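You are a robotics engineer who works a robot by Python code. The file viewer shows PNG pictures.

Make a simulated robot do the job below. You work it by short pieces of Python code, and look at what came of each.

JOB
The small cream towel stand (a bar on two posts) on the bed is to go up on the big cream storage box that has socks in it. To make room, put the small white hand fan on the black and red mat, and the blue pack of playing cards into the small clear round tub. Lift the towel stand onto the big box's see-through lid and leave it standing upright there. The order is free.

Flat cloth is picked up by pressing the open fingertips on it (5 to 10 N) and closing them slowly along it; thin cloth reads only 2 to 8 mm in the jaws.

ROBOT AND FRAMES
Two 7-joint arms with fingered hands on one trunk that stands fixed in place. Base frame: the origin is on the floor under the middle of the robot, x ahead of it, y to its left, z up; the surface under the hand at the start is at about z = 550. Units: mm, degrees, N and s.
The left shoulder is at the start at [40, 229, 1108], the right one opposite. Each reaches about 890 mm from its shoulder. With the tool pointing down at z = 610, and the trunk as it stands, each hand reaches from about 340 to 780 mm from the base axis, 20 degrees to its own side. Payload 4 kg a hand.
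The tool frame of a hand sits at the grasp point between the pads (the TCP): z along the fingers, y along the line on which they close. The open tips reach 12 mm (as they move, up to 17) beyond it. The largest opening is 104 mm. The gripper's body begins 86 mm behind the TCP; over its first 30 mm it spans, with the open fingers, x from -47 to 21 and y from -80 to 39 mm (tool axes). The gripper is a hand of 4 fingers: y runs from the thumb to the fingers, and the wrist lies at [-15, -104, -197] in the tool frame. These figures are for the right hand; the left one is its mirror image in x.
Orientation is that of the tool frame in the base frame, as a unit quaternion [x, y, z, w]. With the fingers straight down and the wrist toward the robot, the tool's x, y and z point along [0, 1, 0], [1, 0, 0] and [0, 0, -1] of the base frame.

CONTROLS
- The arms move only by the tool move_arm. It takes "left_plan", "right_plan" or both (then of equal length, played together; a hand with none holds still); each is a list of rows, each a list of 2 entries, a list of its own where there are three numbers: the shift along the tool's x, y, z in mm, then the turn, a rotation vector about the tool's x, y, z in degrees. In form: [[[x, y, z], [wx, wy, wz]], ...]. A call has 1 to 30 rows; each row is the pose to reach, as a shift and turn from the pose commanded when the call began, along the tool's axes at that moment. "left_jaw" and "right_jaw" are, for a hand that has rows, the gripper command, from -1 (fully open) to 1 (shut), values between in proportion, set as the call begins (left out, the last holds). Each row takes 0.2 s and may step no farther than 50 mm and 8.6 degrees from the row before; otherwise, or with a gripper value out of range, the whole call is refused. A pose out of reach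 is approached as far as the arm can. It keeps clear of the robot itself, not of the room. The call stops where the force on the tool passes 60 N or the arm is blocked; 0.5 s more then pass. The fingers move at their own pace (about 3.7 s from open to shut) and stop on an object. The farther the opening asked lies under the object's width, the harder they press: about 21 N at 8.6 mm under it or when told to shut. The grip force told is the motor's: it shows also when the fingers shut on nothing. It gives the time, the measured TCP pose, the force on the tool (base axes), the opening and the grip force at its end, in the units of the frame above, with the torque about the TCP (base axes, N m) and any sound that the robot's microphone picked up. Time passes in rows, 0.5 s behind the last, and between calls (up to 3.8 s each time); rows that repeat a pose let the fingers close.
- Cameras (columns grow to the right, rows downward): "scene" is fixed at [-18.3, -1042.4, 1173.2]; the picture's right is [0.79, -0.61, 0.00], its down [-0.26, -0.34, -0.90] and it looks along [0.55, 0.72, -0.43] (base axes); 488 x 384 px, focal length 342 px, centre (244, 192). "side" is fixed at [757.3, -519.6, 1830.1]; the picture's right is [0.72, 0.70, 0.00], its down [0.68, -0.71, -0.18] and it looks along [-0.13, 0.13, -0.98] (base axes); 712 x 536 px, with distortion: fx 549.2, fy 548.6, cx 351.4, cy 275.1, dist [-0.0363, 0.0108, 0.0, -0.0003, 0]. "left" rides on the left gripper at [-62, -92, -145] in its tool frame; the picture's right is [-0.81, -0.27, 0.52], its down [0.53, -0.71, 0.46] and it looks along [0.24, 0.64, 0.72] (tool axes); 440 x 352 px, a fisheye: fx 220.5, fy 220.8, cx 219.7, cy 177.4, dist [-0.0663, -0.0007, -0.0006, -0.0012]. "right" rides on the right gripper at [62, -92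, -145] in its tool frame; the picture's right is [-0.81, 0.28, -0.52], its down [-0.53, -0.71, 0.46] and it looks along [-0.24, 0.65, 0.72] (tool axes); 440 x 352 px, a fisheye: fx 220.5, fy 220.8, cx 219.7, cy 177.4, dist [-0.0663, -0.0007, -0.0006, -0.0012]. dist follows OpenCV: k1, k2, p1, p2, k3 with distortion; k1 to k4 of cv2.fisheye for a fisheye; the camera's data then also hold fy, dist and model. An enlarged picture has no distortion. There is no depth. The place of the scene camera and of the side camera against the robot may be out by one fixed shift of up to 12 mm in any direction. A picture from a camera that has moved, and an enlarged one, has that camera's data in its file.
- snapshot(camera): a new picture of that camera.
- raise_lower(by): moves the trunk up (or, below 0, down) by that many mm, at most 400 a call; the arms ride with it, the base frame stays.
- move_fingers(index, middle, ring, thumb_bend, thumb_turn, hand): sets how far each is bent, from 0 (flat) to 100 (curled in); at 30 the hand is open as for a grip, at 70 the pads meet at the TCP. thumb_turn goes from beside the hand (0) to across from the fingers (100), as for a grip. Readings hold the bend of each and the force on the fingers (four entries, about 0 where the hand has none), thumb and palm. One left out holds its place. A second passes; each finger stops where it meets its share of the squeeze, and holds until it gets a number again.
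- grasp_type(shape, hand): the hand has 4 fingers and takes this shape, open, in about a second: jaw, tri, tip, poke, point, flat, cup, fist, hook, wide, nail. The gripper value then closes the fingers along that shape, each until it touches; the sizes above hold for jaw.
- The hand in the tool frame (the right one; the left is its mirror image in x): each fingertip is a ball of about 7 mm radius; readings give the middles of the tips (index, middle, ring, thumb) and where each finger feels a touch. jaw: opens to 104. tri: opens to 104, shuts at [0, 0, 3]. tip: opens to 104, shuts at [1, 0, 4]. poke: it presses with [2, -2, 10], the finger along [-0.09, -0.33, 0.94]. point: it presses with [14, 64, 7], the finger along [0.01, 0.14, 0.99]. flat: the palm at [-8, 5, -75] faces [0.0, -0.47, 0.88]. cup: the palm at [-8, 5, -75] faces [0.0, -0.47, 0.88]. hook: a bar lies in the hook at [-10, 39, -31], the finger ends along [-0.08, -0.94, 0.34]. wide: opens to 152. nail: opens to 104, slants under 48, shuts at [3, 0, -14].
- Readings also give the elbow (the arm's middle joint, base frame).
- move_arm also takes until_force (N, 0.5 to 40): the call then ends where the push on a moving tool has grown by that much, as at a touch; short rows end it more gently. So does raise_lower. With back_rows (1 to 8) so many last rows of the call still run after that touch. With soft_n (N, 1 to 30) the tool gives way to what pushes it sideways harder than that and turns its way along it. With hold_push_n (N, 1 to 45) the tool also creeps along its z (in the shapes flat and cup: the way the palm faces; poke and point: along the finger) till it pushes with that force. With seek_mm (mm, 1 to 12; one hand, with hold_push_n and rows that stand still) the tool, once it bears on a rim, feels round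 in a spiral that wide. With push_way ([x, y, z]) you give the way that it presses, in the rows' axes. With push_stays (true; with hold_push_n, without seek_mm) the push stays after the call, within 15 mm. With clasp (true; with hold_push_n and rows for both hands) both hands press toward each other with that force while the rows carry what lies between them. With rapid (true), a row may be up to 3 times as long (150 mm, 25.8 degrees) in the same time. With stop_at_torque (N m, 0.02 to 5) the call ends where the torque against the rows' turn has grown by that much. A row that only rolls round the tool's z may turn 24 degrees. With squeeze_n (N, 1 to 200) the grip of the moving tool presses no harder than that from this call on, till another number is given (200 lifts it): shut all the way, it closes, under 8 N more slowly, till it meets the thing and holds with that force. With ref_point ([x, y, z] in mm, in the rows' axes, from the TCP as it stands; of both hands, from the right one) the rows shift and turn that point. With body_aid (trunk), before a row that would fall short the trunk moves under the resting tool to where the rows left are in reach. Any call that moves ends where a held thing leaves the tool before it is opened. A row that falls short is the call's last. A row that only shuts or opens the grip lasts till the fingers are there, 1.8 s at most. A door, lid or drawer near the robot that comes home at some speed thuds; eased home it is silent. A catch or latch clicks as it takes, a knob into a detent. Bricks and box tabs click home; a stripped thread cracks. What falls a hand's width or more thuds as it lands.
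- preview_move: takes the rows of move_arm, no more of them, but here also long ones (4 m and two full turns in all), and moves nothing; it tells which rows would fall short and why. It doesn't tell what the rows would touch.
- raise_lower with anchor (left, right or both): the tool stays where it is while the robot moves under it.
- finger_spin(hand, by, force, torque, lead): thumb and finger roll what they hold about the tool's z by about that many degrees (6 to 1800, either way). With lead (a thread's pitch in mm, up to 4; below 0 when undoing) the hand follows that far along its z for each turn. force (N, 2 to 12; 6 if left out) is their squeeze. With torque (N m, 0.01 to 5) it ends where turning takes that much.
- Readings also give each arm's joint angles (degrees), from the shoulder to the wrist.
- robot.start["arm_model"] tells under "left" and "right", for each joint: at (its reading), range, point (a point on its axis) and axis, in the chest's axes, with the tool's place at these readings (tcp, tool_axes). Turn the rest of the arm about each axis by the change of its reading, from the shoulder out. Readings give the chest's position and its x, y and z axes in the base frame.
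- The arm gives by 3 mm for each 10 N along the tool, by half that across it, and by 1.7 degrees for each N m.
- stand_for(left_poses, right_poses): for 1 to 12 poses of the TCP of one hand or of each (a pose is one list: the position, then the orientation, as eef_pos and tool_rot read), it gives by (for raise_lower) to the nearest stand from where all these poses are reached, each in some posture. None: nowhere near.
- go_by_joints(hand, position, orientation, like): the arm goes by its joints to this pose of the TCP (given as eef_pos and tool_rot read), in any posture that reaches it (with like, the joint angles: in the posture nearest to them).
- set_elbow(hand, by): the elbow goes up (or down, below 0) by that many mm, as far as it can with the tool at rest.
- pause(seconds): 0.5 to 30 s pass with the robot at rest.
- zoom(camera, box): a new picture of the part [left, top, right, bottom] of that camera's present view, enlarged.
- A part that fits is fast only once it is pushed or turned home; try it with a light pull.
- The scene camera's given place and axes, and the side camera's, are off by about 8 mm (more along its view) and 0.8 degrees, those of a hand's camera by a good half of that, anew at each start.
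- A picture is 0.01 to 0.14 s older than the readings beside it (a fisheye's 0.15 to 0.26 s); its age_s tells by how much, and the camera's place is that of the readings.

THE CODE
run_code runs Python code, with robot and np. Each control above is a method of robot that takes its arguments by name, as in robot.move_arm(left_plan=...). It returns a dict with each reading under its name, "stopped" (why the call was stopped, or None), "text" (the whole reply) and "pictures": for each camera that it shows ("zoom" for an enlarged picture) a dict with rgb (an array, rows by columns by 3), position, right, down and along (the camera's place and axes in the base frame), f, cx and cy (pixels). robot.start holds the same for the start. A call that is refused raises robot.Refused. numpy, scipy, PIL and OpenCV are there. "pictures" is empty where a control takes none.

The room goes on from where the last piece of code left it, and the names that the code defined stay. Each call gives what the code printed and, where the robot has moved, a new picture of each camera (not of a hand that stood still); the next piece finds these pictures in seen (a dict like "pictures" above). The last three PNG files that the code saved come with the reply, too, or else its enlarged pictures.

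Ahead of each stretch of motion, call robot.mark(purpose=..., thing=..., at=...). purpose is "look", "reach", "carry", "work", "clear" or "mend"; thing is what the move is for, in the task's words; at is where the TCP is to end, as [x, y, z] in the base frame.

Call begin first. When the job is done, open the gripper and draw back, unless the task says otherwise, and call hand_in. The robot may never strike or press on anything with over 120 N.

Request:
begin()

```text
The code runs in /workdir/runs/start0.
time_s: 0.0
left_eef_pos: [624.4, -33.0, 1005.6]
left_tool_rot: [0.707, 0.707, 0.0, 0.0]
left_ft_force: [0.2, 0.0, 0.0]
left_ft_torque: [0.0, 0.01, 0.02]
left_gripper_width: 103.4
left_grip_force: 0.0
left_shape: jaw
left_bend: [30.0, 30.0, 30.0, 30.0, 97.0]
left_finger forces: [0.1, 0.0, 0.0, 0.1, 0.0, 0.0]
left_fingertips: [[-6.1, 58.0, 3.0], [10.8, 59.1, 4.4], [28.7, 59.7, -0.3], [-0.5, -59.0, 2.4]]
left_joint angles: [87.0, 8.9, -68.0, 83.0, 48.0, -96.4, 63.7]
left_elbow: [386.8, 253.9, 1100.8]
right_eef_pos: [429.8, -461.3, 1006.1]
right_tool_rot: [0.709, 0.705, 0.002, -0.002]
right_ft_force: [0.0, -0.5, -0.2]
right_ft_torque: [0.02, -0.01, 0.01]
right_gripper_width: 103.7
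right_grip_force: 0.0
right_shape: jaw
right_bend: [30.0, 30.0, 30.0, 30.0, 97.0]
right_finger forces: [0.0, 0.0, 0.1, 0.0, 0.1, 0.0]
right_fingertips: [[6.1, 57.7, 2.6], [-10.8, 58.9, 3.7], [-28.5, 58.7, -0.3], [-0.3, -59.3, 2.0]]
right_joint angles: [27.6, 115.6, -26.1, 121.0, 96.4, -46.3, 25.1]
right_elbow: [2.4, -546.8, 1242.8]
trunk travel left (down, up): [-313.0, 194.0]
chest position: [15.4, -0.1, 1107.4]
chest axes: [[0.9999, 0.0002, -0.0135], [-0.0002, 1.0, 0.0], [0.0135, 0.0, 0.9999]]
at 0 s; pictures: scene, right, left, side
```

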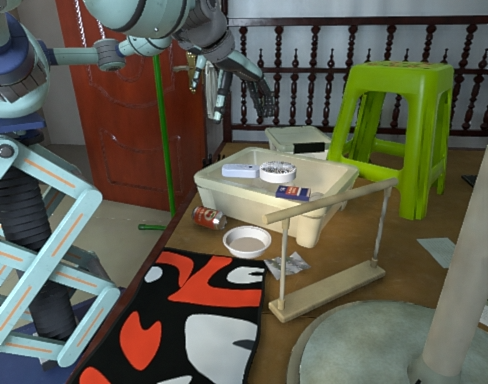

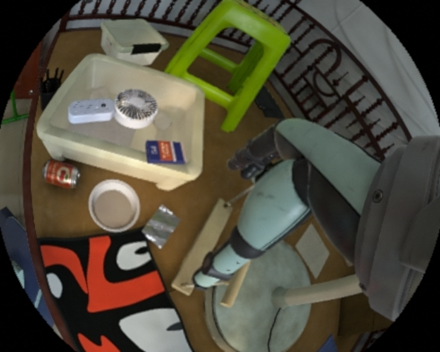

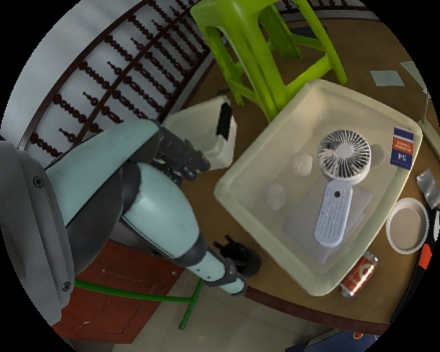

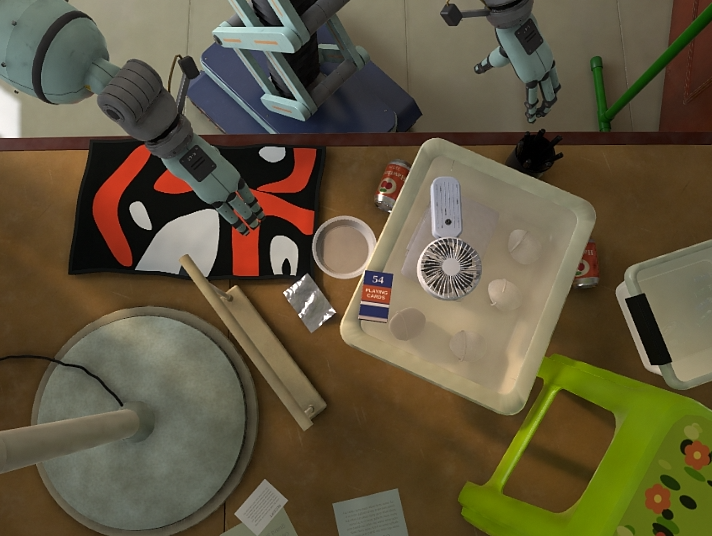

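```python
from PIL import Image
import cv2
print(robot.start.keys())
for k,v in robot.start['pictures'].items():
    print(k,{a:(b if a!='rgb' else b.shape) for a,b in v.items()})
print(robot.start['arm_model'])
Z={}
def zm(name,cam,box):
    r=robot.zoom(camera=cam,box=box)
    p=r['pictures']['zoom']
    Z[name]=p
    Image.fromarray(np.asarray(p['rgb'],dtype=np.uint8)).save(name+'.png')
    print(name,{a:(b if a!='rgb' else b.shape) for a,b in p.items()})
    return p
zm('s_box','side',[300,120,620,430])
zm('s_stand','side',[150,220,370,450])
zm('c_all','scene',[180,120,420,330])
```

```text
dict_keys(['stopped', 'text', 'time_s', 'left_eef_pos', 'left_tool_rot', 'left_ft_force', 'left_ft_torque', 'left_gripper_width', 'left_grip_force', 'left_shape', 'left_bend', 'left_finger forces', 'left_fingertips', 'left_joint angles', 'left_elbow', 'right_eef_pos', 'right_tool_rot', 'right_ft_force', 'right_ft_torque', 'right_gripper_width', 'right_grip_force', 'right_shape', 'right_bend', 'right_finger forces', 'right_fingertips', 'right_joint angles', 'right_elbow', 'trunk travel left (down, up)', 'chest position', 'chest axes', 'pictures', 'arm_model'])
scene {'position': array([  -18.3, -1042.4,  1173.2]), 'right': array([ 0.792 , -0.6105,  0.    ]), 'down': array([-0.2615, -0.3392, -0.9036]), 'along': array([ 0.5516,  0.7157, -0.4283]), 'f': 342.4, 'cx': 244.0, 'cy': 192.0, 'age_s': 0.046, 'rgb': (384, 488, 3)}
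right {'position': array([ 338.1, -398.4, 1150.3]), 'right': array([ 0.2693, -0.8154,  0.5124]), 'down': array([-0.7159, -0.5254, -0.4599]), 'along': array([ 0.6442, -0.2429, -0.7252]), 'f': 220.5, 'cx': 219.7, 'cy': 177.4, 'fy': 220.8, 'dist': array([-0.0663, -0.0007, -0.0006, -0.0012]), 'model': 'fisheye', 'age_s': 0.208, 'rgb': (352, 440, 3)}
left {'position': array([ 533.4,  -95.7, 1150.7]), 'right': array([-0.2723, -0.8107, -0.5183]), 'down': array([-0.7145,  0.5312, -0.4554]), 'along': array([ 0.6445,  0.2463, -0.7238]), 'f': 220.5, 'cx': 219.7, 'cy': 177.4, 'fy': 220.8, 'dist': array([-0.0663, -0.0007, -0.0006, -0.0012]), 'model': 'fisheye', 'age_s': 0.217, 'rgb': (352, 440, 3)}
side {'position': array([ 757.3, -519.6, 1830.1]), 'right': array([0.7182, 0.6958, 0.    ]), 'down': array([ 0.6845, -0.7065, -0.1799]), 'along': array([-0.1251,  0.1292, -0.9837]), 'f': 549.2, 'cx': 351.4, 'cy': 275.1, 'fy': 548.6, 'dist': array([-0.0363,  0.0108,  0.    , -0.0003,  0.    ]), 'model': 'radial', 'age_s': 0.029, 'rgb': (536, 712, 3)}
{'left': {'at': [86.96, 8.9, -67.98, 83.05, 48.04, -96.41, 63.68], 'range': [[-66.0, 170.0], [-23.0, 147.0], [-147.0, 147.0], [2.0, 144.0], [-164.0, 164.0], [-115.0, 115.0], [-172.0, 172.0]], 'point': [[25.1, 158.0, 0.7], [25.1, 228.9, 0.7], [127.1, 244.9, -3.3], [370.0, 254.4, -1.5], [427.1, 172.6, 32.4], [486.4, -18.5, 110.0], [520.7, -18.4, 67.0]], 'axis': [[0.0, -1.0, 0.0], [0.0395, 0.0, 0.9992], [-0.9872, -0.1548, 0.039], [0.0214, -0.3704, -0.9286], [-0.2766, 0.8904, -0.3615], [-0.7002, -0.4444, -0.5589], [-0.6233, -0.0014, 0.782]], 'slides': [False, False, False, False, False, False, False], 'tcp': [596.2, -33.2, -84.4], 'tool_axes': [[-0.0017, 1.0, 0.0004], [0.9996, 0.0017, 0.0272], [0.0272, 0.0005, -0.9996]]}, 'right': {'at': [27.57, 115.55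, -26.13, 120.96, 96.43, -46.32, 25.08], 'range': [[-66.0, 170.0], [-23.0, 147.0], [-147.0, 147.0], [2.0, 144.0], [-164.0, 164.0], [-115.0, 115.0], [-172.0, 172.0]], 'point': [[25.1, -157.9, 0.7], [25.1, -228.9, 0.7], [3.9, -322.1, 40.0], [-15.7, -545.4, 133.9], [89.6, -541.5, 131.8], [292.3, -476.9, 104.0], [326.6, -476.9, 61.0]], 'axis': [[0.0, -1.0, 0.0], [-0.8802, 0.0, -0.4747], [-0.2048, -0.9022, 0.3797], [0.0032, 0.3873, 0.9219], [0.9447, 0.3012, -0.1298], [0.3256, -0.9092, 0.2594], [0.6235, 0.0002, -0.7818]], 'slides': [False, False, False, False, False, False, False], 'tcp': [402.2, -461.6, -90.2], 'tool_axes': [[0.0065, 1.0, 0.0054], [0.9996, -0.0066, 0.0274], [0.0275, 0.0053, -0.9996]]}}
s_box {'position': array([ 757.3, -519.6, 1830.1]), 'right': array([0.7182, 0.6958, 0.    ]), 'down': array([ 0.6845, -0.7065, -0.1799]), 'along': array([-0.1251,  0.1292, -0.9837]), 'f': 942.9, 'cx': 167.0, 'cy': 269.5, 'age_s': 0.029, 'rgb': (539, 712, 3)}
s_stand {'position': array([ 757.3, -519.6, 1830.1]), 'right': array([0.7182, 0.6958, 0.    ]), 'down': array([ 0.6845, -0.7065, -0.1799]), 'along': array([-0.1251,  0.1292, -0.9837]), 'f': 1275.8, 'cx': 570.0, 'cy': 128.8, 'age_s': 0.029, 'rgb': (539, 712, 3)}
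c_all {'position': array([  -18.3, -1042.4,  1173.2]), 'right': array([ 0.792 , -0.6105,  0.    ]), 'down': array([-0.2615, -0.3392, -0.9036]), 'along': array([ 0.5516,  0.7157, -0.4283]), 'f': 626.1, 'cx': 141.6, 'cy': 131.7, 'age_s': 0.046, 'rgb': (384, 488, 3)}
at 0 s; pictures: s_box.png, s_stand.png, c_all.png
```

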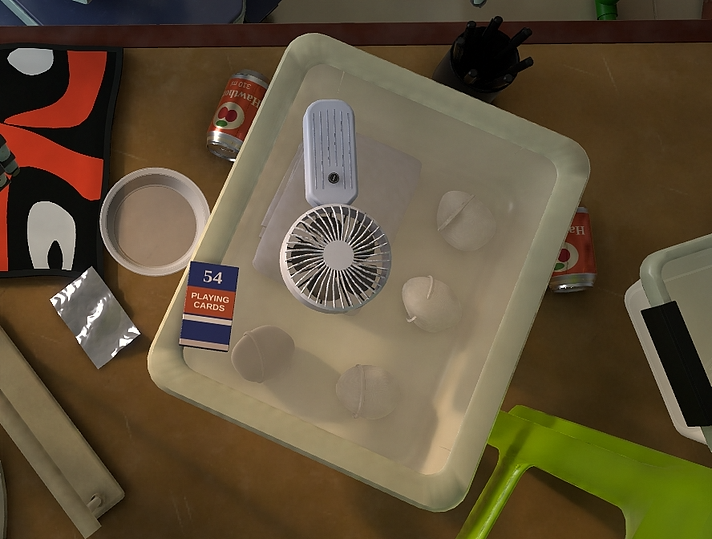

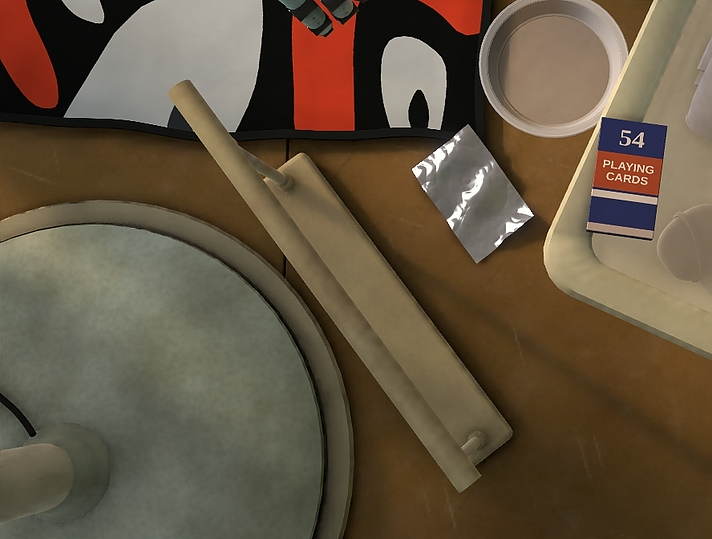

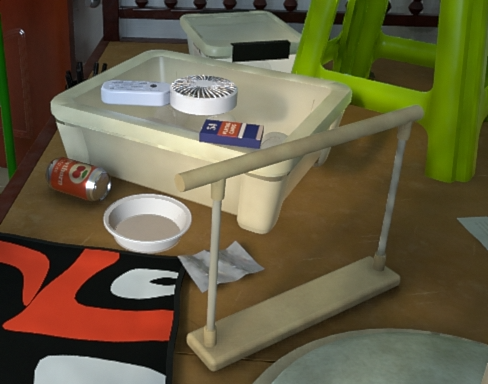

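```python
zm('c_fan','scene',[215,145,320,215])
zm('s_fan','side',[345,165,505,335])
zm('r_fan','right',[55,70,205,185])
```

```text
c_fan {'position': array([  -18.3, -1042.4,  1173.2]), 'right': array([ 0.792 , -0.6105,  0.    ]), 'down': array([-0.2615, -0.3392, -0.9036]), 'along': array([ 0.5516,  0.7157, -0.4283]), 'f': 1591.3, 'cx': 134.8, 'cy': 247.8, 'age_s': 0.046, 'rgb': (384, 488, 3)}
s_fan {'position': array([ 757.3, -519.6, 1830.1]), 'right': array([0.7182, 0.6958, 0.    ]), 'down': array([ 0.6845, -0.7065, -0.1799]), 'along': array([-0.1251,  0.1292, -0.9837]), 'f': 1731.3, 'cx': 122.8, 'cy': 349.0, 'age_s': 0.029, 'rgb': (539, 712, 3)}
r_fan {'position': array([ 338.1, -398.4, 1150.3]), 'right': array([ 0.2693, -0.8154,  0.5124]), 'down': array([-0.7159, -0.5254, -0.4599]), 'along': array([ 0.6442, -0.2429, -0.7252]), 'f': 398.1, 'cx': 466.3, 'cy': 362.7, 'age_s': 0.208, 'rgb': (440, 440, 3)}
at 0 s; pictures: c_fan.png, s_fan.png, r_fan.png
```

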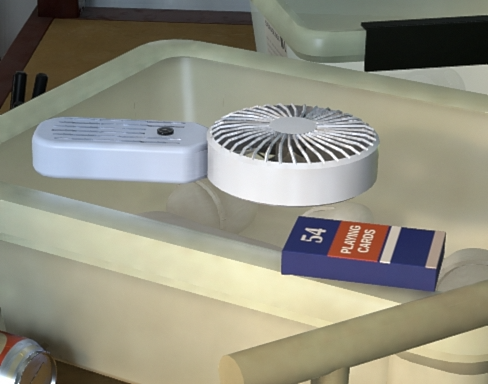

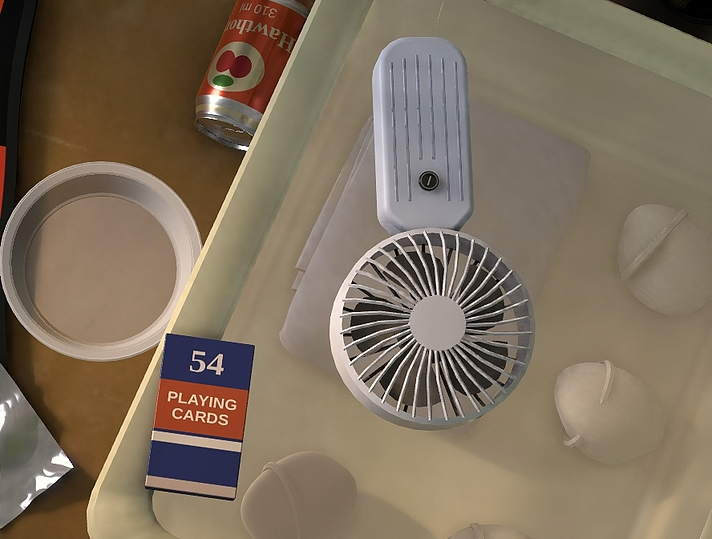

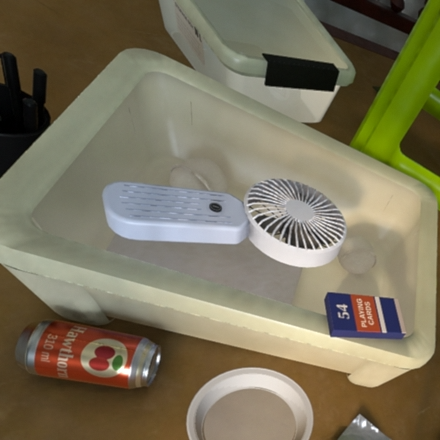

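```python
zm('l_fan','left',[295,110,440,260])
zm('c_tub','scene',[205,205,300,275])
zm('r_tub','right',[60,150,190,255])
```

```text
l_fan {'position': array([ 533.4,  -95.7, 1150.7]), 'right': array([-0.2723, -0.8107, -0.5183]), 'down': array([-0.7145,  0.5312, -0.4554]), 'along': array([ 0.6445,  0.2463, -0.7238]), 'f': 102.6, 'cx': 219.8, 'cy': 219.8, 'age_s': 0.217, 'rgb': (440, 440, 3)}
c_tub {'position': array([  -18.3, -1042.4,  1173.2]), 'right': array([ 0.792 , -0.6105,  0.    ]), 'down': array([-0.2615, -0.3392, -0.9036]), 'along': array([ 0.5516,  0.7157, -0.4283]), 'f': 1758.8, 'cx': 200.3, 'cy': -54.6, 'age_s': 0.046, 'rgb': (384, 488, 3)}
r_tub {'position': array([ 338.1, -398.4, 1150.3]), 'right': array([ 0.2693, -0.8154,  0.5124]), 'down': array([-0.7159, -0.5254, -0.4599]), 'along': array([ 0.6442, -0.2429, -0.7252]), 'f': 500.5, 'cx': 508.0, 'cy': 137.1, 'age_s': 0.208, 'rgb': (440, 440, 3)}
at 0 s; pictures: l_fan.png, c_tub.png, r_tub.png
```

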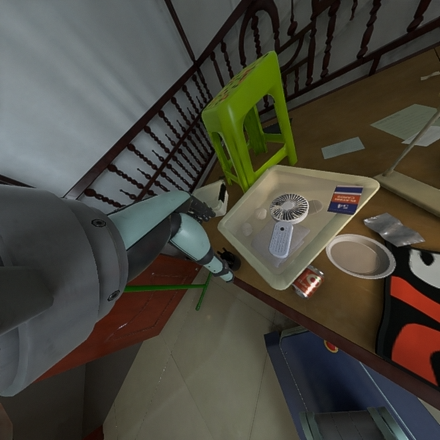

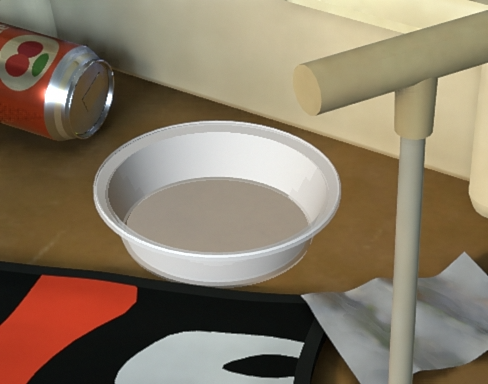

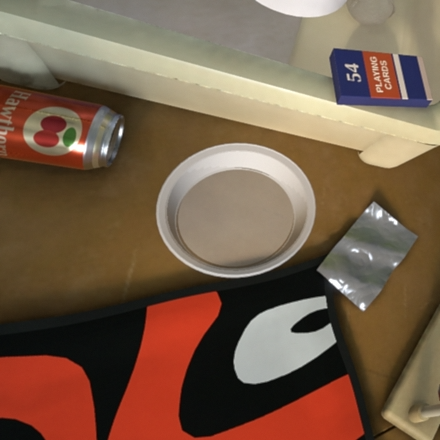

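```python
from scipy.spatial.transform import Rotation as Rot
from scipy.optimize import least_squares
P0=robot.start['pictures']
def ray(p,uv):
    u,v=uv
    fy=p.get('fy',p['f'])
    K=np.array([[p['f'],0,p['cx']],[0,fy,p['cy']],[0,0,1.]])
    pt=np.array([[[u,v]]],float)
    if p.get('model')=='fisheye':
        x,y=cv2.fisheye.undistortPoints(pt,K,np.array(p['dist'],float))[0,0]
    elif p.get('model')=='radial':
        x,y=cv2.undistortPoints(pt,K,np.array(p['dist'],float))[0,0]
    else:
        x,y=(u-p['cx'])/p['f'],(v-p['cy'])/fy
    d=x*np.array(p['right'])+y*np.array(p['down'])+np.array(p['along'])
    return np.array(p['position'],float),d/np.linalg.norm(d)
def proj(p,X):
    X=np.atleast_2d(np.array(X,float))
    D=X-np.array(p['position'])
    c=np.stack([D@p['right'],D@p['down'],D@p['along']],1)
    fy=p.get('fy',p['f'])
    K=np.array([[p['f'],0,p['cx']],[0,fy,p['cy']],[0,0,1.]])
    if p.get('model')=='fisheye':
        return cv2.fisheye.projectPoints(c.reshape(-1,1,3),np.zeros(3),np.zeros(3),K,np.array(p['dist'],float))[0].reshape(-1,2)
    if p.get('model')=='radial':
        return cv2.projectPoints(c.reshape(-1,1,3),np.zeros(3),np.zeros(3),K,np.array(p['dist'],float))[0].reshape(-1,2)
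    return np.stack([p['cx']+p['f']*c[:,0]/c[:,2],p['cy']+fy*c[:,1]/c[:,2]],1)
def tri(obs):
    A=np.zeros((3,3));b=np.zeros(3);R=[]
    for p,uv in obs:
        o,d=ray(p,uv);M=np.eye(3)-np.outer(d,d);A+=M;b+=M@o;R.append((o,M))
    X=np.linalg.solve(A,b)
    return X.round(1),[round(float(np.linalg.norm(M@(X-o))),1) for o,M in R]
def onz(p,uv,z):
    o,d=ray(p,uv);return (o+d*(z-o[2])/d[2]).round(1)
for nm,o in dict(button=[(Z['c_fan'],(165,130)),(Z['s_fan'],(428,181)),(Z['r_fan'],(216,207)),(P0['left'],(337,195))],
                 hub=[(Z['c_fan'],(293,125)),(Z['s_fan'],(437,323)),(Z['r_fan'],(299,210)),(P0['left'],(345,150))]).items():
    print(nm,tri(o),tri(o[:2]),tri(o[2:]))
zm('c_card','scene',[265,175,325,210])
zm('s_card','side',[335,255,425,335])
zm('r_card','right',[135,125,200,180])
```

```text
button (array([ 687.8, -168.2,  743.4]), [4.9, 9.1, 8.5, 2.6]) (array([ 686.4, -160.2,  738.1]), [3.5, 3.5]) (array([ 694.2, -171.9,  738.2]), [2.3, 2.3])
hub (array([ 753.7, -236.9,  754.3]), [5.8, 9.0, 5.6, 5.1]) (array([ 754.1, -228.6,  746.9]), [3.6, 3.6]) (array([ 758.7, -241.6,  752.2]), [0.6, 0.6])
c_card {'position': array([  -18.3, -1042.4,  1173.2]), 'right': array([ 0.792 , -0.6105,  0.    ]), 'down': array([-0.2615, -0.3392, -0.9036]), 'along': array([ 0.5516,  0.7157, -0.4283]), 'f': 2784.7, 'cx': -170.8, 'cy': 187.9, 'age_s': 0.046, 'rgb': (384, 488, 3)}
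s_card {'position': array([ 757.3, -519.6, 1830.1]), 'right': array([0.7182, 0.6958, 0.    ]), 'down': array([ 0.6845, -0.7065, -0.1799]), 'along': array([-0.1251,  0.1292, -0.9837]), 'f': 3690.4, 'cx': 163.3, 'cy': 135.5, 'age_s': 0.029, 'rgb': (539, 712, 3)}
r_card {'position': array([ 338.1, -398.4, 1150.3]), 'right': array([ 0.2693, -0.8154,  0.5124]), 'down': array([-0.7159, -0.5254, -0.4599]), 'along': array([ 0.6442, -0.2429, -0.7252]), 'f': 1335.6, 'cx': 559.8, 'cy': 384.6, 'age_s': 0.208, 'rgb': (440, 440, 3)}
at 0 s; pictures: c_card.png, s_card.png, r_card.png
```

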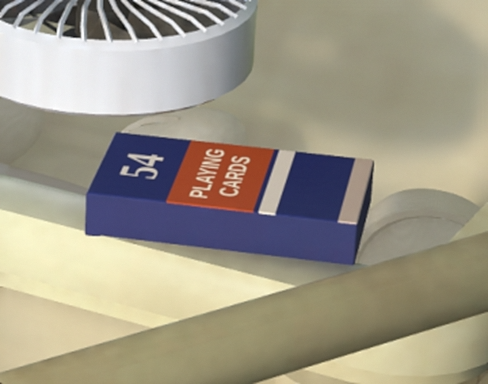

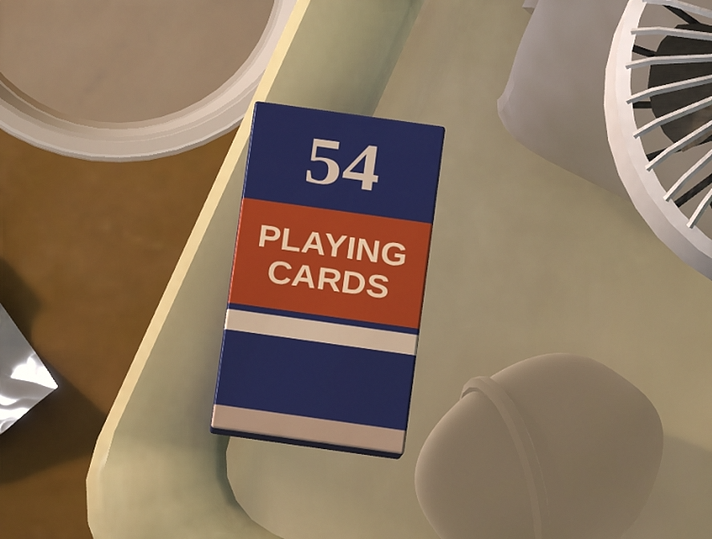

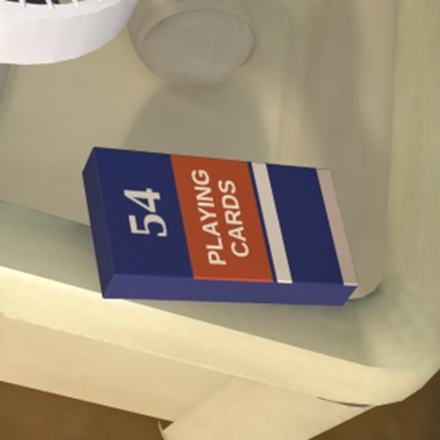

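```python
zm('c_st1','scene',[250,200,340,330])
zm('c_st2','scene',[335,170,425,290])
zm('r_st','right',[160,190,265,315])
```

```text
c_st1 {'position': array([  -18.3, -1042.4,  1173.2]), 'right': array([ 0.792 , -0.6105,  0.    ]), 'down': array([-0.2615, -0.3392, -0.9036]), 'along': array([ 0.5516,  0.7157, -0.4283]), 'f': 1011.3, 'cx': 93.4, 'cy': -23.6, 'age_s': 0.046, 'rgb': (384, 488, 3)}
c_st2 {'position': array([  -18.3, -1042.4,  1173.2]), 'right': array([ 0.792 , -0.6105,  0.    ]), 'down': array([-0.2615, -0.3392, -0.9036]), 'along': array([ 0.5516,  0.7157, -0.4283]), 'f': 1095.6, 'cx': -191.2, 'cy': 70.4, 'age_s': 0.046, 'rgb': (384, 488, 3)}
r_st {'position': array([ 338.1, -398.4, 1150.3]), 'right': array([ 0.2693, -0.8154,  0.5124]), 'down': array([-0.7159, -0.5254, -0.4599]), 'along': array([ 0.6442, -0.2429, -0.7252]), 'f': 611.5, 'cx': 246.1, 'cy': -35.0, 'age_s': 0.208, 'rgb': (440, 440, 3)}
at 0 s; pictures: c_st1.png, c_st2.png, r_st.png
```

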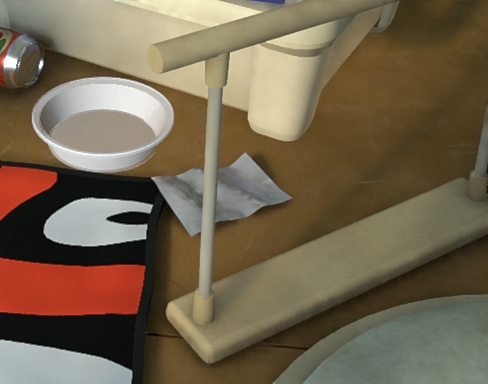

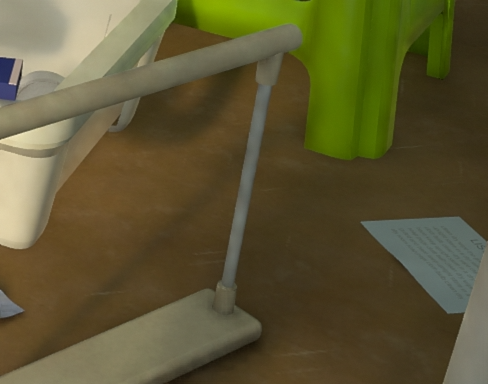

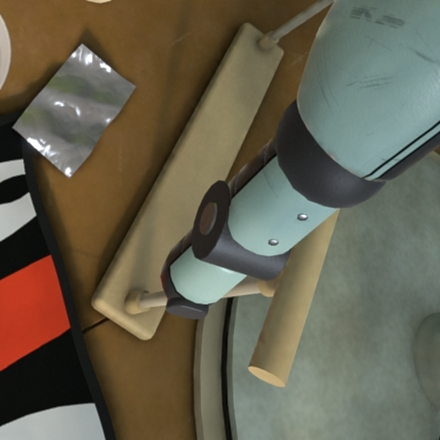

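```python
zm('l_fan','left',[305,125,380,250])
zm('l_card','left',[375,120,420,175])
zm('l_box','left',[210,75,390,300])
```

```text
l_fan {'position': array([ 533.4,  -95.7, 1150.7]), 'right': array([-0.2723, -0.8107, -0.5183]), 'down': array([-0.7145,  0.5312, -0.4554]), 'along': array([ 0.6445,  0.2463, -0.7238]), 'f': 566.7, 'cx': -183.6, 'cy': 180.7, 'age_s': 0.217, 'rgb': (440, 440, 3)}
l_card {'position': array([ 533.4,  -95.7, 1150.7]), 'right': array([-0.2723, -0.8107, -0.5183]), 'down': array([-0.7145,  0.5312, -0.4554]), 'along': array([ 0.6445,  0.2463, -0.7238]), 'f': 665.9, 'cx': -596.8, 'cy': 372.7, 'age_s': 0.217, 'rgb': (440, 440, 3)}
l_box {'position': array([ 533.4,  -95.7, 1150.7]), 'right': array([-0.2723, -0.8107, -0.5183]), 'down': array([-0.7145,  0.5312, -0.4554]), 'along': array([ 0.6445,  0.2463, -0.7238]), 'f': 258.7, 'cx': 53.1, 'cy': 190.7, 'age_s': 0.217, 'rgb': (440, 440, 3)}
at 0 s; pictures: l_fan.png, l_card.png, l_box.png
```

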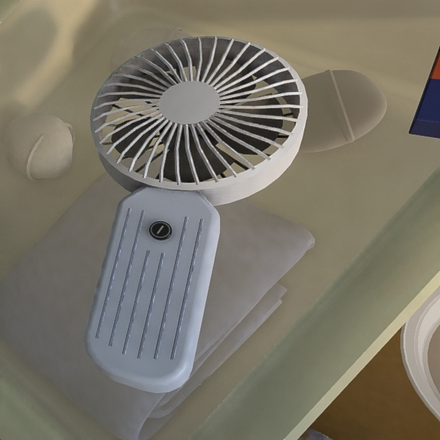

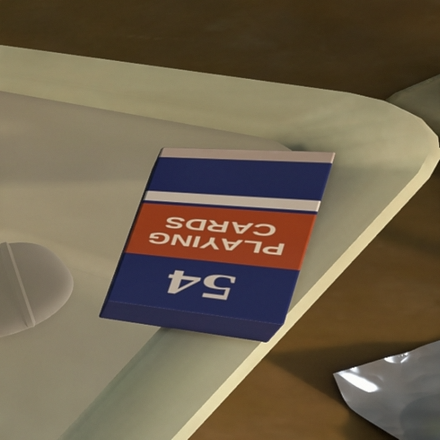

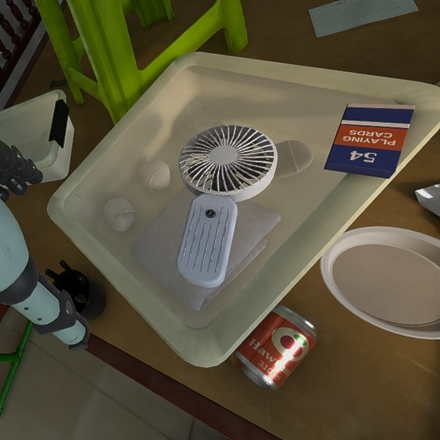

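```python
S0=robot.start
def tips(S,h):
    R=Rot.from_quat(S[h+'_tool_rot']);return np.array(S[h+'_eef_pos'])+R.apply(np.array(S[h+'_fingertips']))
from PIL import ImageDraw
def overlay(p,pts,name,scale=1,lines=None,r=3):
    im=Image.fromarray(np.asarray(p['rgb'],dtype=np.uint8))
    im=im.resize((int(im.width*scale),int(im.height*scale)),Image.LANCZOS)
    d=ImageDraw.Draw(im)
    if pts is not None and len(pts):
        for u,v in proj(p,pts):
            u=(u+.5)*scale-.5;v=(v+.5)*scale-.5
            d.ellipse([u-r,v-r,u+r,v+r],outline=(255,0,255))
    for L in (lines or []):
        q=(proj(p,L)+.5)*scale-.5
        d.line([tuple(a) for a in q],fill=(0,255,0),width=1)
    im.save(name+'.png')
for nm,cam,box,h in [('s_rh','side',[170,150,290,250],'right'),('s_lh','side',[460,35,580,135],'left'),('c_h','scene',[180,45,290,135],'right')]:
    p=robot.zoom(camera=cam,box=box)['pictures']['zoom'];Z[nm]=p
    T=tips(S0,h) if cam=='side' else np.vstack([tips(S0,'right'),tips(S0,'left')])
    print(nm,proj(p,T).round(1))
    overlay(p,T,nm,1 if cam=='side' else 1.5)
```

```text
s_rh [[495.6 394.3]
 [457.2 438.3]
 [409.8 476.8]
 [205.8 141.1]]
s_lh [[375.4 490.2]
 [412.6 457.7]
 [457.1 412.9]
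 [103.6 233.4]]
c_h [[362.5 290.2]
 [385.2 297.9]
 [407.9 296.5]
 [185.  323.7]
 [211.  169. ]
 [200.2 168.3]
 [188.3 159.8]
 [ 81.4 180.9]]
at 0 s; pictures: s_rh.png, s_lh.png, c_h.png
```

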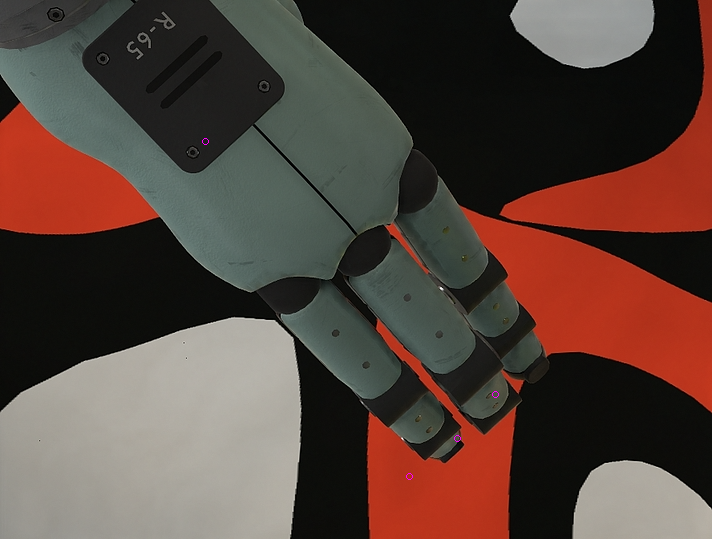

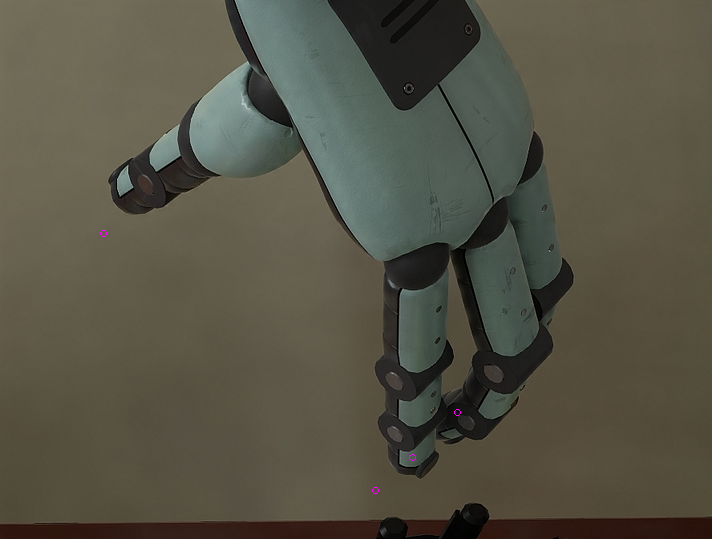

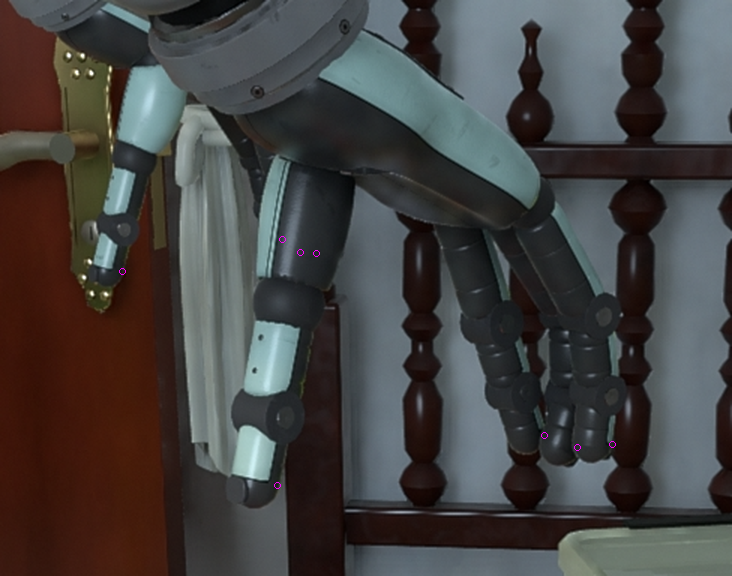

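```python
camof=lambda n:{'c':'scene','s':'side','r':'right','l':'left'}[n[0]]
F={
 'button':[('c_fan',(165,130)),('s_fan',(428,181)),('r_fan',(216,207)),('l_fan',(160,230))],
 'hub':[('c_fan',(293,125)),('s_fan',(437,323)),('r_fan',(299,210)),('l_fan',(190,102))],
 'A':[('s_card',(256,101)),('c_card',(87,194)),('r_card',(115,275)),('l_card',(283,322))],
 'B':[('s_card',(445,127)),('c_card',(116,132)),('r_card',(94,147)),('l_card',(109,300))],
 'C':[('s_card',(402,453)),('c_card',(374,160)),('r_card',(330,169)),('l_card',(162,149))],
 'D':[('s_card',(212,427)),('c_card',(358,224)),('r_card',(357,286)),('l_card',(336,151))],
 'Ab':[('c_card',(85,234)),('r_card',(103,298)),('l_card',(268,342))],
 'Db':[('c_card',(354,264)),('r_card',(342,306))],
 'f1':[('s_stand',(469,124)),('c_st1',(151,178)),('r_tub',(317,270))],
 'f2':[('s_stand',(535,216)),('c_st1',(247,153)),('r_tub',(374,201)),('l_card',(333,374))],
 'f3':[('s_stand',(478,263)),('c_st1',(292,199)),('r_tub',(418,237))],
 'f4':[('s_stand',(412,170)),('c_st1',(193,236)),('r_tub',(363,310))],
 'bar0':[('s_stand',(179,88)),('c_st1',(155,58)),('r_st',(267,377))],
}
TR,TL=tips(S0,'right'),tips(S0,'left')
KN=[('s_rh',(526,359),TR[0]),('s_rh',(440,440),TR[2]),('s_lh',(133,190),TL[3]),('s_lh',(413,453),TL[0]),
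    ('c_h',(257/1.5,487/1.5),TR[3]),('c_h',(524/1.5,438/1.5),TR[0]),('c_h',(557/1.5,449/1.5),TR[1]),('c_h',(592/1.5,446/1.5),TR[2]),('c_h',(104/1.5,274/1.5),TL[3])]
cams=['scene','side','right','left']
def corr(p,c):
    q=dict(p);M=np.array([p['right'],p['down'],p['along']]).T
    M2=M@Rot.from_rotvec(np.radians(c[3:])).as_matrix()
    q['position']=np.array(p['position'])+M@c[:3];q['right'],q['down'],q['along']=M2.T
    return q
def BA():
    names=list(F)
    X0=np.array([tri([(Z[n],uv) for n,uv in F[k]])[0] for k in names])
    def res(x):
        C=dict(zip(cams,x[:24].reshape(4,6)));X=x[24:].reshape(-1,3);r=[]
        cp={}
        def e(n,uv,Xp,s):
            if n not in cp: cp[n]=corr(Z[n],C[camof(n)])
            p=cp[n];o,d=ray(p,uv);v=Xp-o
            return (v-d*(v@d))/s
        for k,Xp in zip(names,X):
            for n,uv in F[k]: r+=list(e(n,uv,Xp,0.7))
        for n,uv,Xp in KN: r+=list(e(n,uv,Xp,1.3))
        for c in cams:
            s=(9,0.6) if c in('scene','side') else (3,0.35)
            r+=list(C[c][:3]/s[0])+list(C[c][3:]/s[1])
        return np.array(r)
    s=least_squares(res,np.r_[np.zeros(24),X0.ravel()],loss='soft_l1')
    C=dict(zip(cams,s.x[:24].reshape(4,6)));X=dict(zip(names,s.x[24:].reshape(-1,3)))
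    return C,X,s
C,X,s=BA()
def cz(n): return corr(Z[n],C[camof(n)])
for c in C: print(c,C[c].round(2))
for k in X: print(k,tri([(cz(n),uv) for n,uv in F[k]]))
print(s.cost)
for a,b in ['AB','BC','CD','DA']: print(a,b,np.linalg.norm(X[a]-X[b]))
```

```text
scene [ 5.13 -1.58  4.42  0.02  0.08  0.32]
side [-9.93  1.82  1.83 -0.58  0.06  0.03]
right [-0.07  2.55 -4.92 -0.27 -0.03  0.12]
left [ 4.91  1.5  -0.23  0.06  0.14 -0.09]
button (array([ 687.5, -175.6,  743. ]), [0.1, 0.4, 0.4, 0.5])
hub (array([ 754. , -243. ,  751.4]), [0.2, 0.3, 0.9, 0.5])
A (array([ 633.5, -363.9,  729.3]), [0.5, 0.4, 0.1, 0.7])
B (array([ 679.6, -330.1,  729.3]), [0.4, 0.1, 0.2, 0.3])
C (array([ 738.3, -409.9,  729.3]), [0.4, 0.1, 0.3, 0.4])
D (array([ 692. , -444. ,  729.5]), [0.1, 0.1, 0.7, 0.5])
Ab (array([ 633.3, -363.9,  712.4]), [0.1, 0.2, 0.1])
Db (array([ 691.6, -444. ,  713.2]), [0.2, 0.2])
f1 (array([ 525.7, -438. ,  573.3]), [0.3, 0.5, 0.4])
f2 (array([ 637. , -457.8,  564.8]), [0.2, 0.7, 0.1, 0.4])
f3 (array([ 627.5, -530.3,  555.5]), [0.7, 0.6, 0.8])
f4 (array([ 515., -509.,  554.]), [1.0, 0.5, 1.2])
bar0 (array([ 385.2, -596.5,  829.8]), [0.1, 0.1, 0.2])
14.029647078485958
A B 57.23910730817023
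B C 99.09734893494367
C D 57.45916293121475
D A 99.21153530581876
at 0 s; pictures: none, as the robot has not moved
```

```python
def T(*a): return tri([(cz(n),uv) for n,uv in a])
side=corr(P0['side'],C['side']);scene=corr(P0['scene'],C['scene'])
def fitcircle(obs,x0):
    def res(x):
        r=[]
        for n,uv in obs:
            o,d=ray(cz(n) if isinstance(n,str) else n,uv);q=o+d*(x[2]-o[2])/d[2]
            r.append(np.hypot(*(q[:2]-x[:2]))-x[3])
        return r
    s=least_squares(res,x0);return s.x.round(1),np.round(s.fun,1)
print('tub rim',fitcircle([('c_tub',(94,192)),('c_tub',(341,190)),('c_tub',(215,121)),('c_tub',(215,257)),('r_tub',(156,212)),('r_tub',(316,207)),('r_tub',(238,143)),('r_tub',(232,278)),('s_fan',(103,161)),('s_fan',(100,361)),('s_fan',(1,262))],[560,-330,585,65]))
print('tub floor',fitcircle([('c_tub',(215,179)),('r_tub',(177,218)),('r_tub',(294,216)),('r_tub',(238,168)),('r_tub',(232,266)),('s_fan',(100,194)),('s_fan',(100,345)),('s_fan',(25,268)),('s_fan',(177,268))],[560,-330,555,55]))
print('bar far end',T(('s_stand',(470,483)),('c_st2',(296,36))))
print('bar edges')
for uv in [(169,95),(189,80),(460,492),(481,476)]: print(onz(cz('s_stand'),uv,829.8))
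print('post0 socket top',T(('c_st1',(204,296)),('r_st',(143,300))),T(('c_st1',(204,296)),('s_stand',(282,179))))
print('post1 socket top',T(('c_st2',(226,285)),('s_stand',(473,441))),T(('c_st2',(226,285)),('r_st',(273,37))))
print('base corners')
print(T(('c_st1',(166,305)),('r_st',(92,302)),('s_stand',(301,151))))
print(T(('c_st1',(211,351)),('r_st',(150,339))))
print(T(('c_st2',(207,288)),('r_st',(247,21)),('s_stand',(514,432))))
print(T(('c_st2',(263,324)),('r_st',(285,51))))
print('box outline at 712')
for uv in [(295,42),(325,34),(575,141),(590,170),(462,497),(430,511),(162,391),(148,360)]: print(onz(cz('s_box'),uv,710))
print('inner')
for uv in [(310,60),(562,165),(440,483),(180,370)]: print(onz(cz('s_box'),uv,710))
print('mat')
for uv in [(90,140),(326,147),(309,279),(69,274)]: print(onz(side,uv,553))
print('fan handle')
for uv in [(373,75),(467,70),(473,205),(378,210),(420,38),(425,230)]: print(onz(cz('s_fan'),uv,735))
print('fan head',fitcircle([('c_fan',(207,137)),('c_fan',(380,140)),('c_fan',(293,169)),('s_fan',(436,229)),('s_fan',(535,325)),('s_fan',(435,422)),('l_fan',(90,115)),('l_fan',(307,100)),('l_fan',(200,36)),('l_fan',(185,191))],[754,-243,745,60]))
print('pole base',onz(side,(135,420),600),'disc',onz(side,(145,420),570))
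```

```text
tub rim (array([ 546.1, -336.1,  586.5,   74.9]), array([-0.5, -0.1, -0.4, -0.7,  0.3,  0.3,  0. ,  1.5,  0.3,  0.3, -1. ]))
tub floor (array([ 546.2, -336.1,  554.1,   57.4]), array([-0.9, -0. ,  0.2,  1.3, -1.7,  1.3,  0.2,  0.8, -1.1]))
bar far end (array([ 768. , -653.2,  829.1]), [1.6, 1.6])
bar edges
[ 383.6 -605.9  829.8]
[ 386.1 -586.5  829.8]
[ 766.4 -661.6  829.8]
[ 769.6 -642.2  829.8]
post0 socket top (array([ 437.9, -604.1,  595.7]), [0.6, 0.6]) (array([ 437.3, -604.4,  595.8]), [0.4, 0.4])
post1 socket top (array([ 745.6, -650.3,  600.1]), [1.0, 1.0]) (array([ 747.4, -648.3,  598.4]), [0.2, 0.2])
base corners
(array([ 425.3, -572.2,  569.6]), [0.4, 1.8, 1.8])
(array([ 418.5, -632.1,  570.9]), [0.7, 0.7])
(array([ 768.3, -620.9,  570. ]), [0.7, 0.6, 0.0])
(array([ 758.6, -681.6,  571.8]), [0.1, 0.1])
box outline at 712
[532.  -68.3 710. ]
[551.9 -34.2 710. ]
[867.7  76.9 710. ]
[904.6  61.3 710. ]
[1048.5 -343.   710. ]
[1032.3 -380.5  710. ]
[ 714.7 -496.7  710. ]
[ 677.5 -482.1  710. ]
inner
[561.7 -72.7 710. ]
[875.9  42.2 710. ]
[1019.8 -348.8  710. ]
[ 712.9 -464.3  710. ]
mat
[-104.  -575.2  553. ]
[ 331.9 -182.2  553. ]
[ 534.2 -444.9  553. ]
[ 115.5 -833.4  553. ]
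fan handle
[ 612.1 -145.2  735. ]
[654.3 -99.6 735. ]
[ 718.6 -164.9  735. ]
[ 676.5 -210.3  735. ]
[ 617.1 -104.8  735. ]
[ 707.4 -198.9  735. ]
fan head (array([ 754.5, -242.7,  742.5,   63.8]), array([-0.5,  0.5,  0.2, -0.7, -0.2, -1.6,  0.4,  0. ,  1. ,  1. ]))
pole base [ 488.9 -934.5  600. ] disc [ 498.6 -928.7  570. ]
at 0 s; pictures: none, as the robot has not moved
```

```python
AM=S0['arm_model'];CP=np.array(S0['chest position']);CA=np.array(S0['chest axes']).T
def fk(h,q,CP=CP,CA=CA):
    m=AM[h];R=np.eye(3);t=np.zeros(3);pts=[]
    for i in range(7):
        p=np.array(m['point'][i]);a=np.array(m['axis'][i])
        pts.append(R@p+t)
        Ri=Rot.from_rotvec(a/np.linalg.norm(a)*np.radians(q[i]-m['at'][i])).as_matrix()
        t=t+R@(p-Ri@p);R=R@Ri
    return CP+CA@(R@np.array(m['tcp'])+t),Rot.from_matrix(CA@R@np.array(m['tool_axes']).T),np.array([CP+CA@p for p in pts])
print(fk('right',AM['right']['at'])[0],fk('right',AM['right']['at'])[1].as_quat())
RD=Rot.from_matrix(np.array([[0,1,0],[1,0,0],[0,0,-1.]]).T)
def ori(yaw,tilt=0): # tilt>0: fingers lean toward tool +y (wrist lower)
    return Rot.from_euler('z',yaw,degrees=True)*RD*Rot.from_euler('x',-tilt,degrees=True)
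def ik(h,p,R,q0):
    lo,hi=np.array(AM[h]['range']).T;q0=np.array(q0,float)
    def res(q):
        a,b,_=fk(h,q);return np.r_[a-p,300*(b*R.inv()).as_rotvec(),0.03*(q-q0)]
    s=least_squares(res,np.clip(q0,lo+1,hi-1),bounds=(lo,hi));return s.x,np.linalg.norm(s.fun[:6])
q=AM['right']['at']
for nm,p,R in [('fan',[683,-171,735],ori(45)),('mat',[300,-410,578],ori(10)),('card',[686,-387,731],ori(36)),('tub',[546,-336,573],ori(36)),('standA',[592,-627,830],ori(81.6)),('liftA',[592,-600,1020],ori(81.6)),('placeA',[785,-210,992],ori(19.6))]:
    q,e=ik('right',np.array(p),R,q);pts=fk('right',q)[2];print(nm,q.round(),round(e,1),'elbow',pts[3].round(),'wrist',pts[5].round())
    print('   ',robot.stand_for(right_poses=[list(map(float,p))+list(R.as_quat())])['text'][:200])
    if nm=='tub': qt=q
q=qt
for nm,p,R in [('m',[560,-450,900],ori(-30)),('standB',[592,-627,830],ori(-98.4)),('liftB',[592,-600,1020],ori(-98.4)),('m',[700,-400,1020],ori(-40)),('placeB',[785,-210,992],ori(19.6))]:
    q,e=ik('right',np.array(p),R,q);pts=fk('right',q)[2];print(nm,q.round(),round(e,1),'elbow',pts[3].round(),'wrist',pts[5].round())
q=AM['left']['at']
for nm,p,R in [('Lfan',[683,-171,735],ori(45)),('Lmat',[340,-380,578],ori(-30))]:
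    q,e=ik('left',np.array(p),R,q);pts=fk('left',q)[2];print(nm,q.round(),round(e,1),'elbow',pts[3].round(),'wrist',pts[5].round())
for z in (700,800,900,1000): print(onz(side,(0,452),z))
zm('r_up','right',[270,60,420,330])
zm('c_right','scene',[330,0,488,200])
```

```text
[ 416.4344  -461.61956 1011.77932] [0.7093413  0.70482565 0.00680988 0.00305609]
fan [ 59.  27. -59.  58.  74. -54. -26.] 0.1 elbow [ 322. -362.  958.] wrist [ 620. -255.  932.]
    by: -100.0
mat [-35.  29.  17. 111.  46. -46. -20.] 0.0 elbow [-106. -402.  847.] wrist [ 200. -443.  775.]
    by: 0.0
card [ 52.  23.  -1.  40.  45. -72. -56.] 0.1 elbow [ 309. -363.  935.] wrist [ 610. -460.  928.]
    by: -100.0
tub [ 17.  19.   4.  70.  46. -64. -53.] 0.0 elbow [ 162. -344.  805.] wrist [ 470. -409.  770.]
    by: -100.0
standA [  75.   43.   -5.   11.   46. -101. -119.] 70.9 elbow [ 294. -462. 1073.] wrist [ 526. -675. 1041.]
    by: None
liftA [  96.   42.  -11.   11.   43. -114. -109.] 60.9 elbow [ 297. -454. 1164.] wrist [ 533. -660. 1215.]
    by: None
placeA [ 85.   5. -12.  26.  25. -75. -19.] 0.0 elbow [ 385. -255. 1108.] wrist [ 692. -259. 1189.]
    by: None
m [  37.   17.   16.  103.   -1. -106.    7.] 0.0 elbow [ 260. -339.  864.] wrist [ 462. -411. 1097.]
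standB [ 57.  26.  10.  47. -30. -94.  66.] 0.1 elbow [ 314. -385.  964.] wrist [ 592. -521. 1027.]
liftB [  74.   26.    4.   51.  -34. -110.   56.] 0.0 elbow [ 345. -383. 1053.] wrist [ 592. -495. 1217.]
m [  70.   14.   -1.   64.  -12. -101.   23.] 0.0 elbow [ 365. -309. 1020.] wrist [ 610. -344. 1217.]
placeB [ 85.   2.   5.  26.   9. -76. -23.] 0.1 elbow [ 386. -241. 1106.] wrist [ 692. -259. 1189.]
Lfan [ 72. -23. -90.  29.  38. -78. 104.] 76.3 elbow [ 331.   66. 1013.] wrist [ 539. -162.  944.]
Lmat [ 33. -23. -90.  57.  -1. -56.  67.] 63.9 elbow [205.  66. 851.] wrist [ 251. -239.  780.]
[  361.5 -1135.2   700. ]
[  396.  -1081.3   800. ]
[  430.6 -1027.5   900. ]
[ 465.1 -973.6 1000. ]
r_up {'position': array([ 338.1, -398.4, 1150.3]), 'right': array([ 0.2693, -0.8154,  0.5124]), 'down': array([-0.7159, -0.5254, -0.4599]), 'along': array([ 0.6442, -0.2429, -0.7252]), 'f': 102.6, 'cx': 219.8, 'cy': 219.8, 'age_s': 0.208, 'rgb': (440, 440, 3)}
c_right {'position': array([  -18.3, -1042.4,  1173.2]), 'right': array([ 0.792 , -0.6105,  0.    ]), 'down': array([-0.2615, -0.3392, -0.9036]), 'along': array([ 0.5516,  0.7157, -0.4283]), 'f': 657.4, 'cx': 19.5, 'cy': 368.6, 'age_s': 0.046, 'rgb': (384, 488, 3)}
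at 0 s; pictures: scene, side, r_up.png, c_right.png
```

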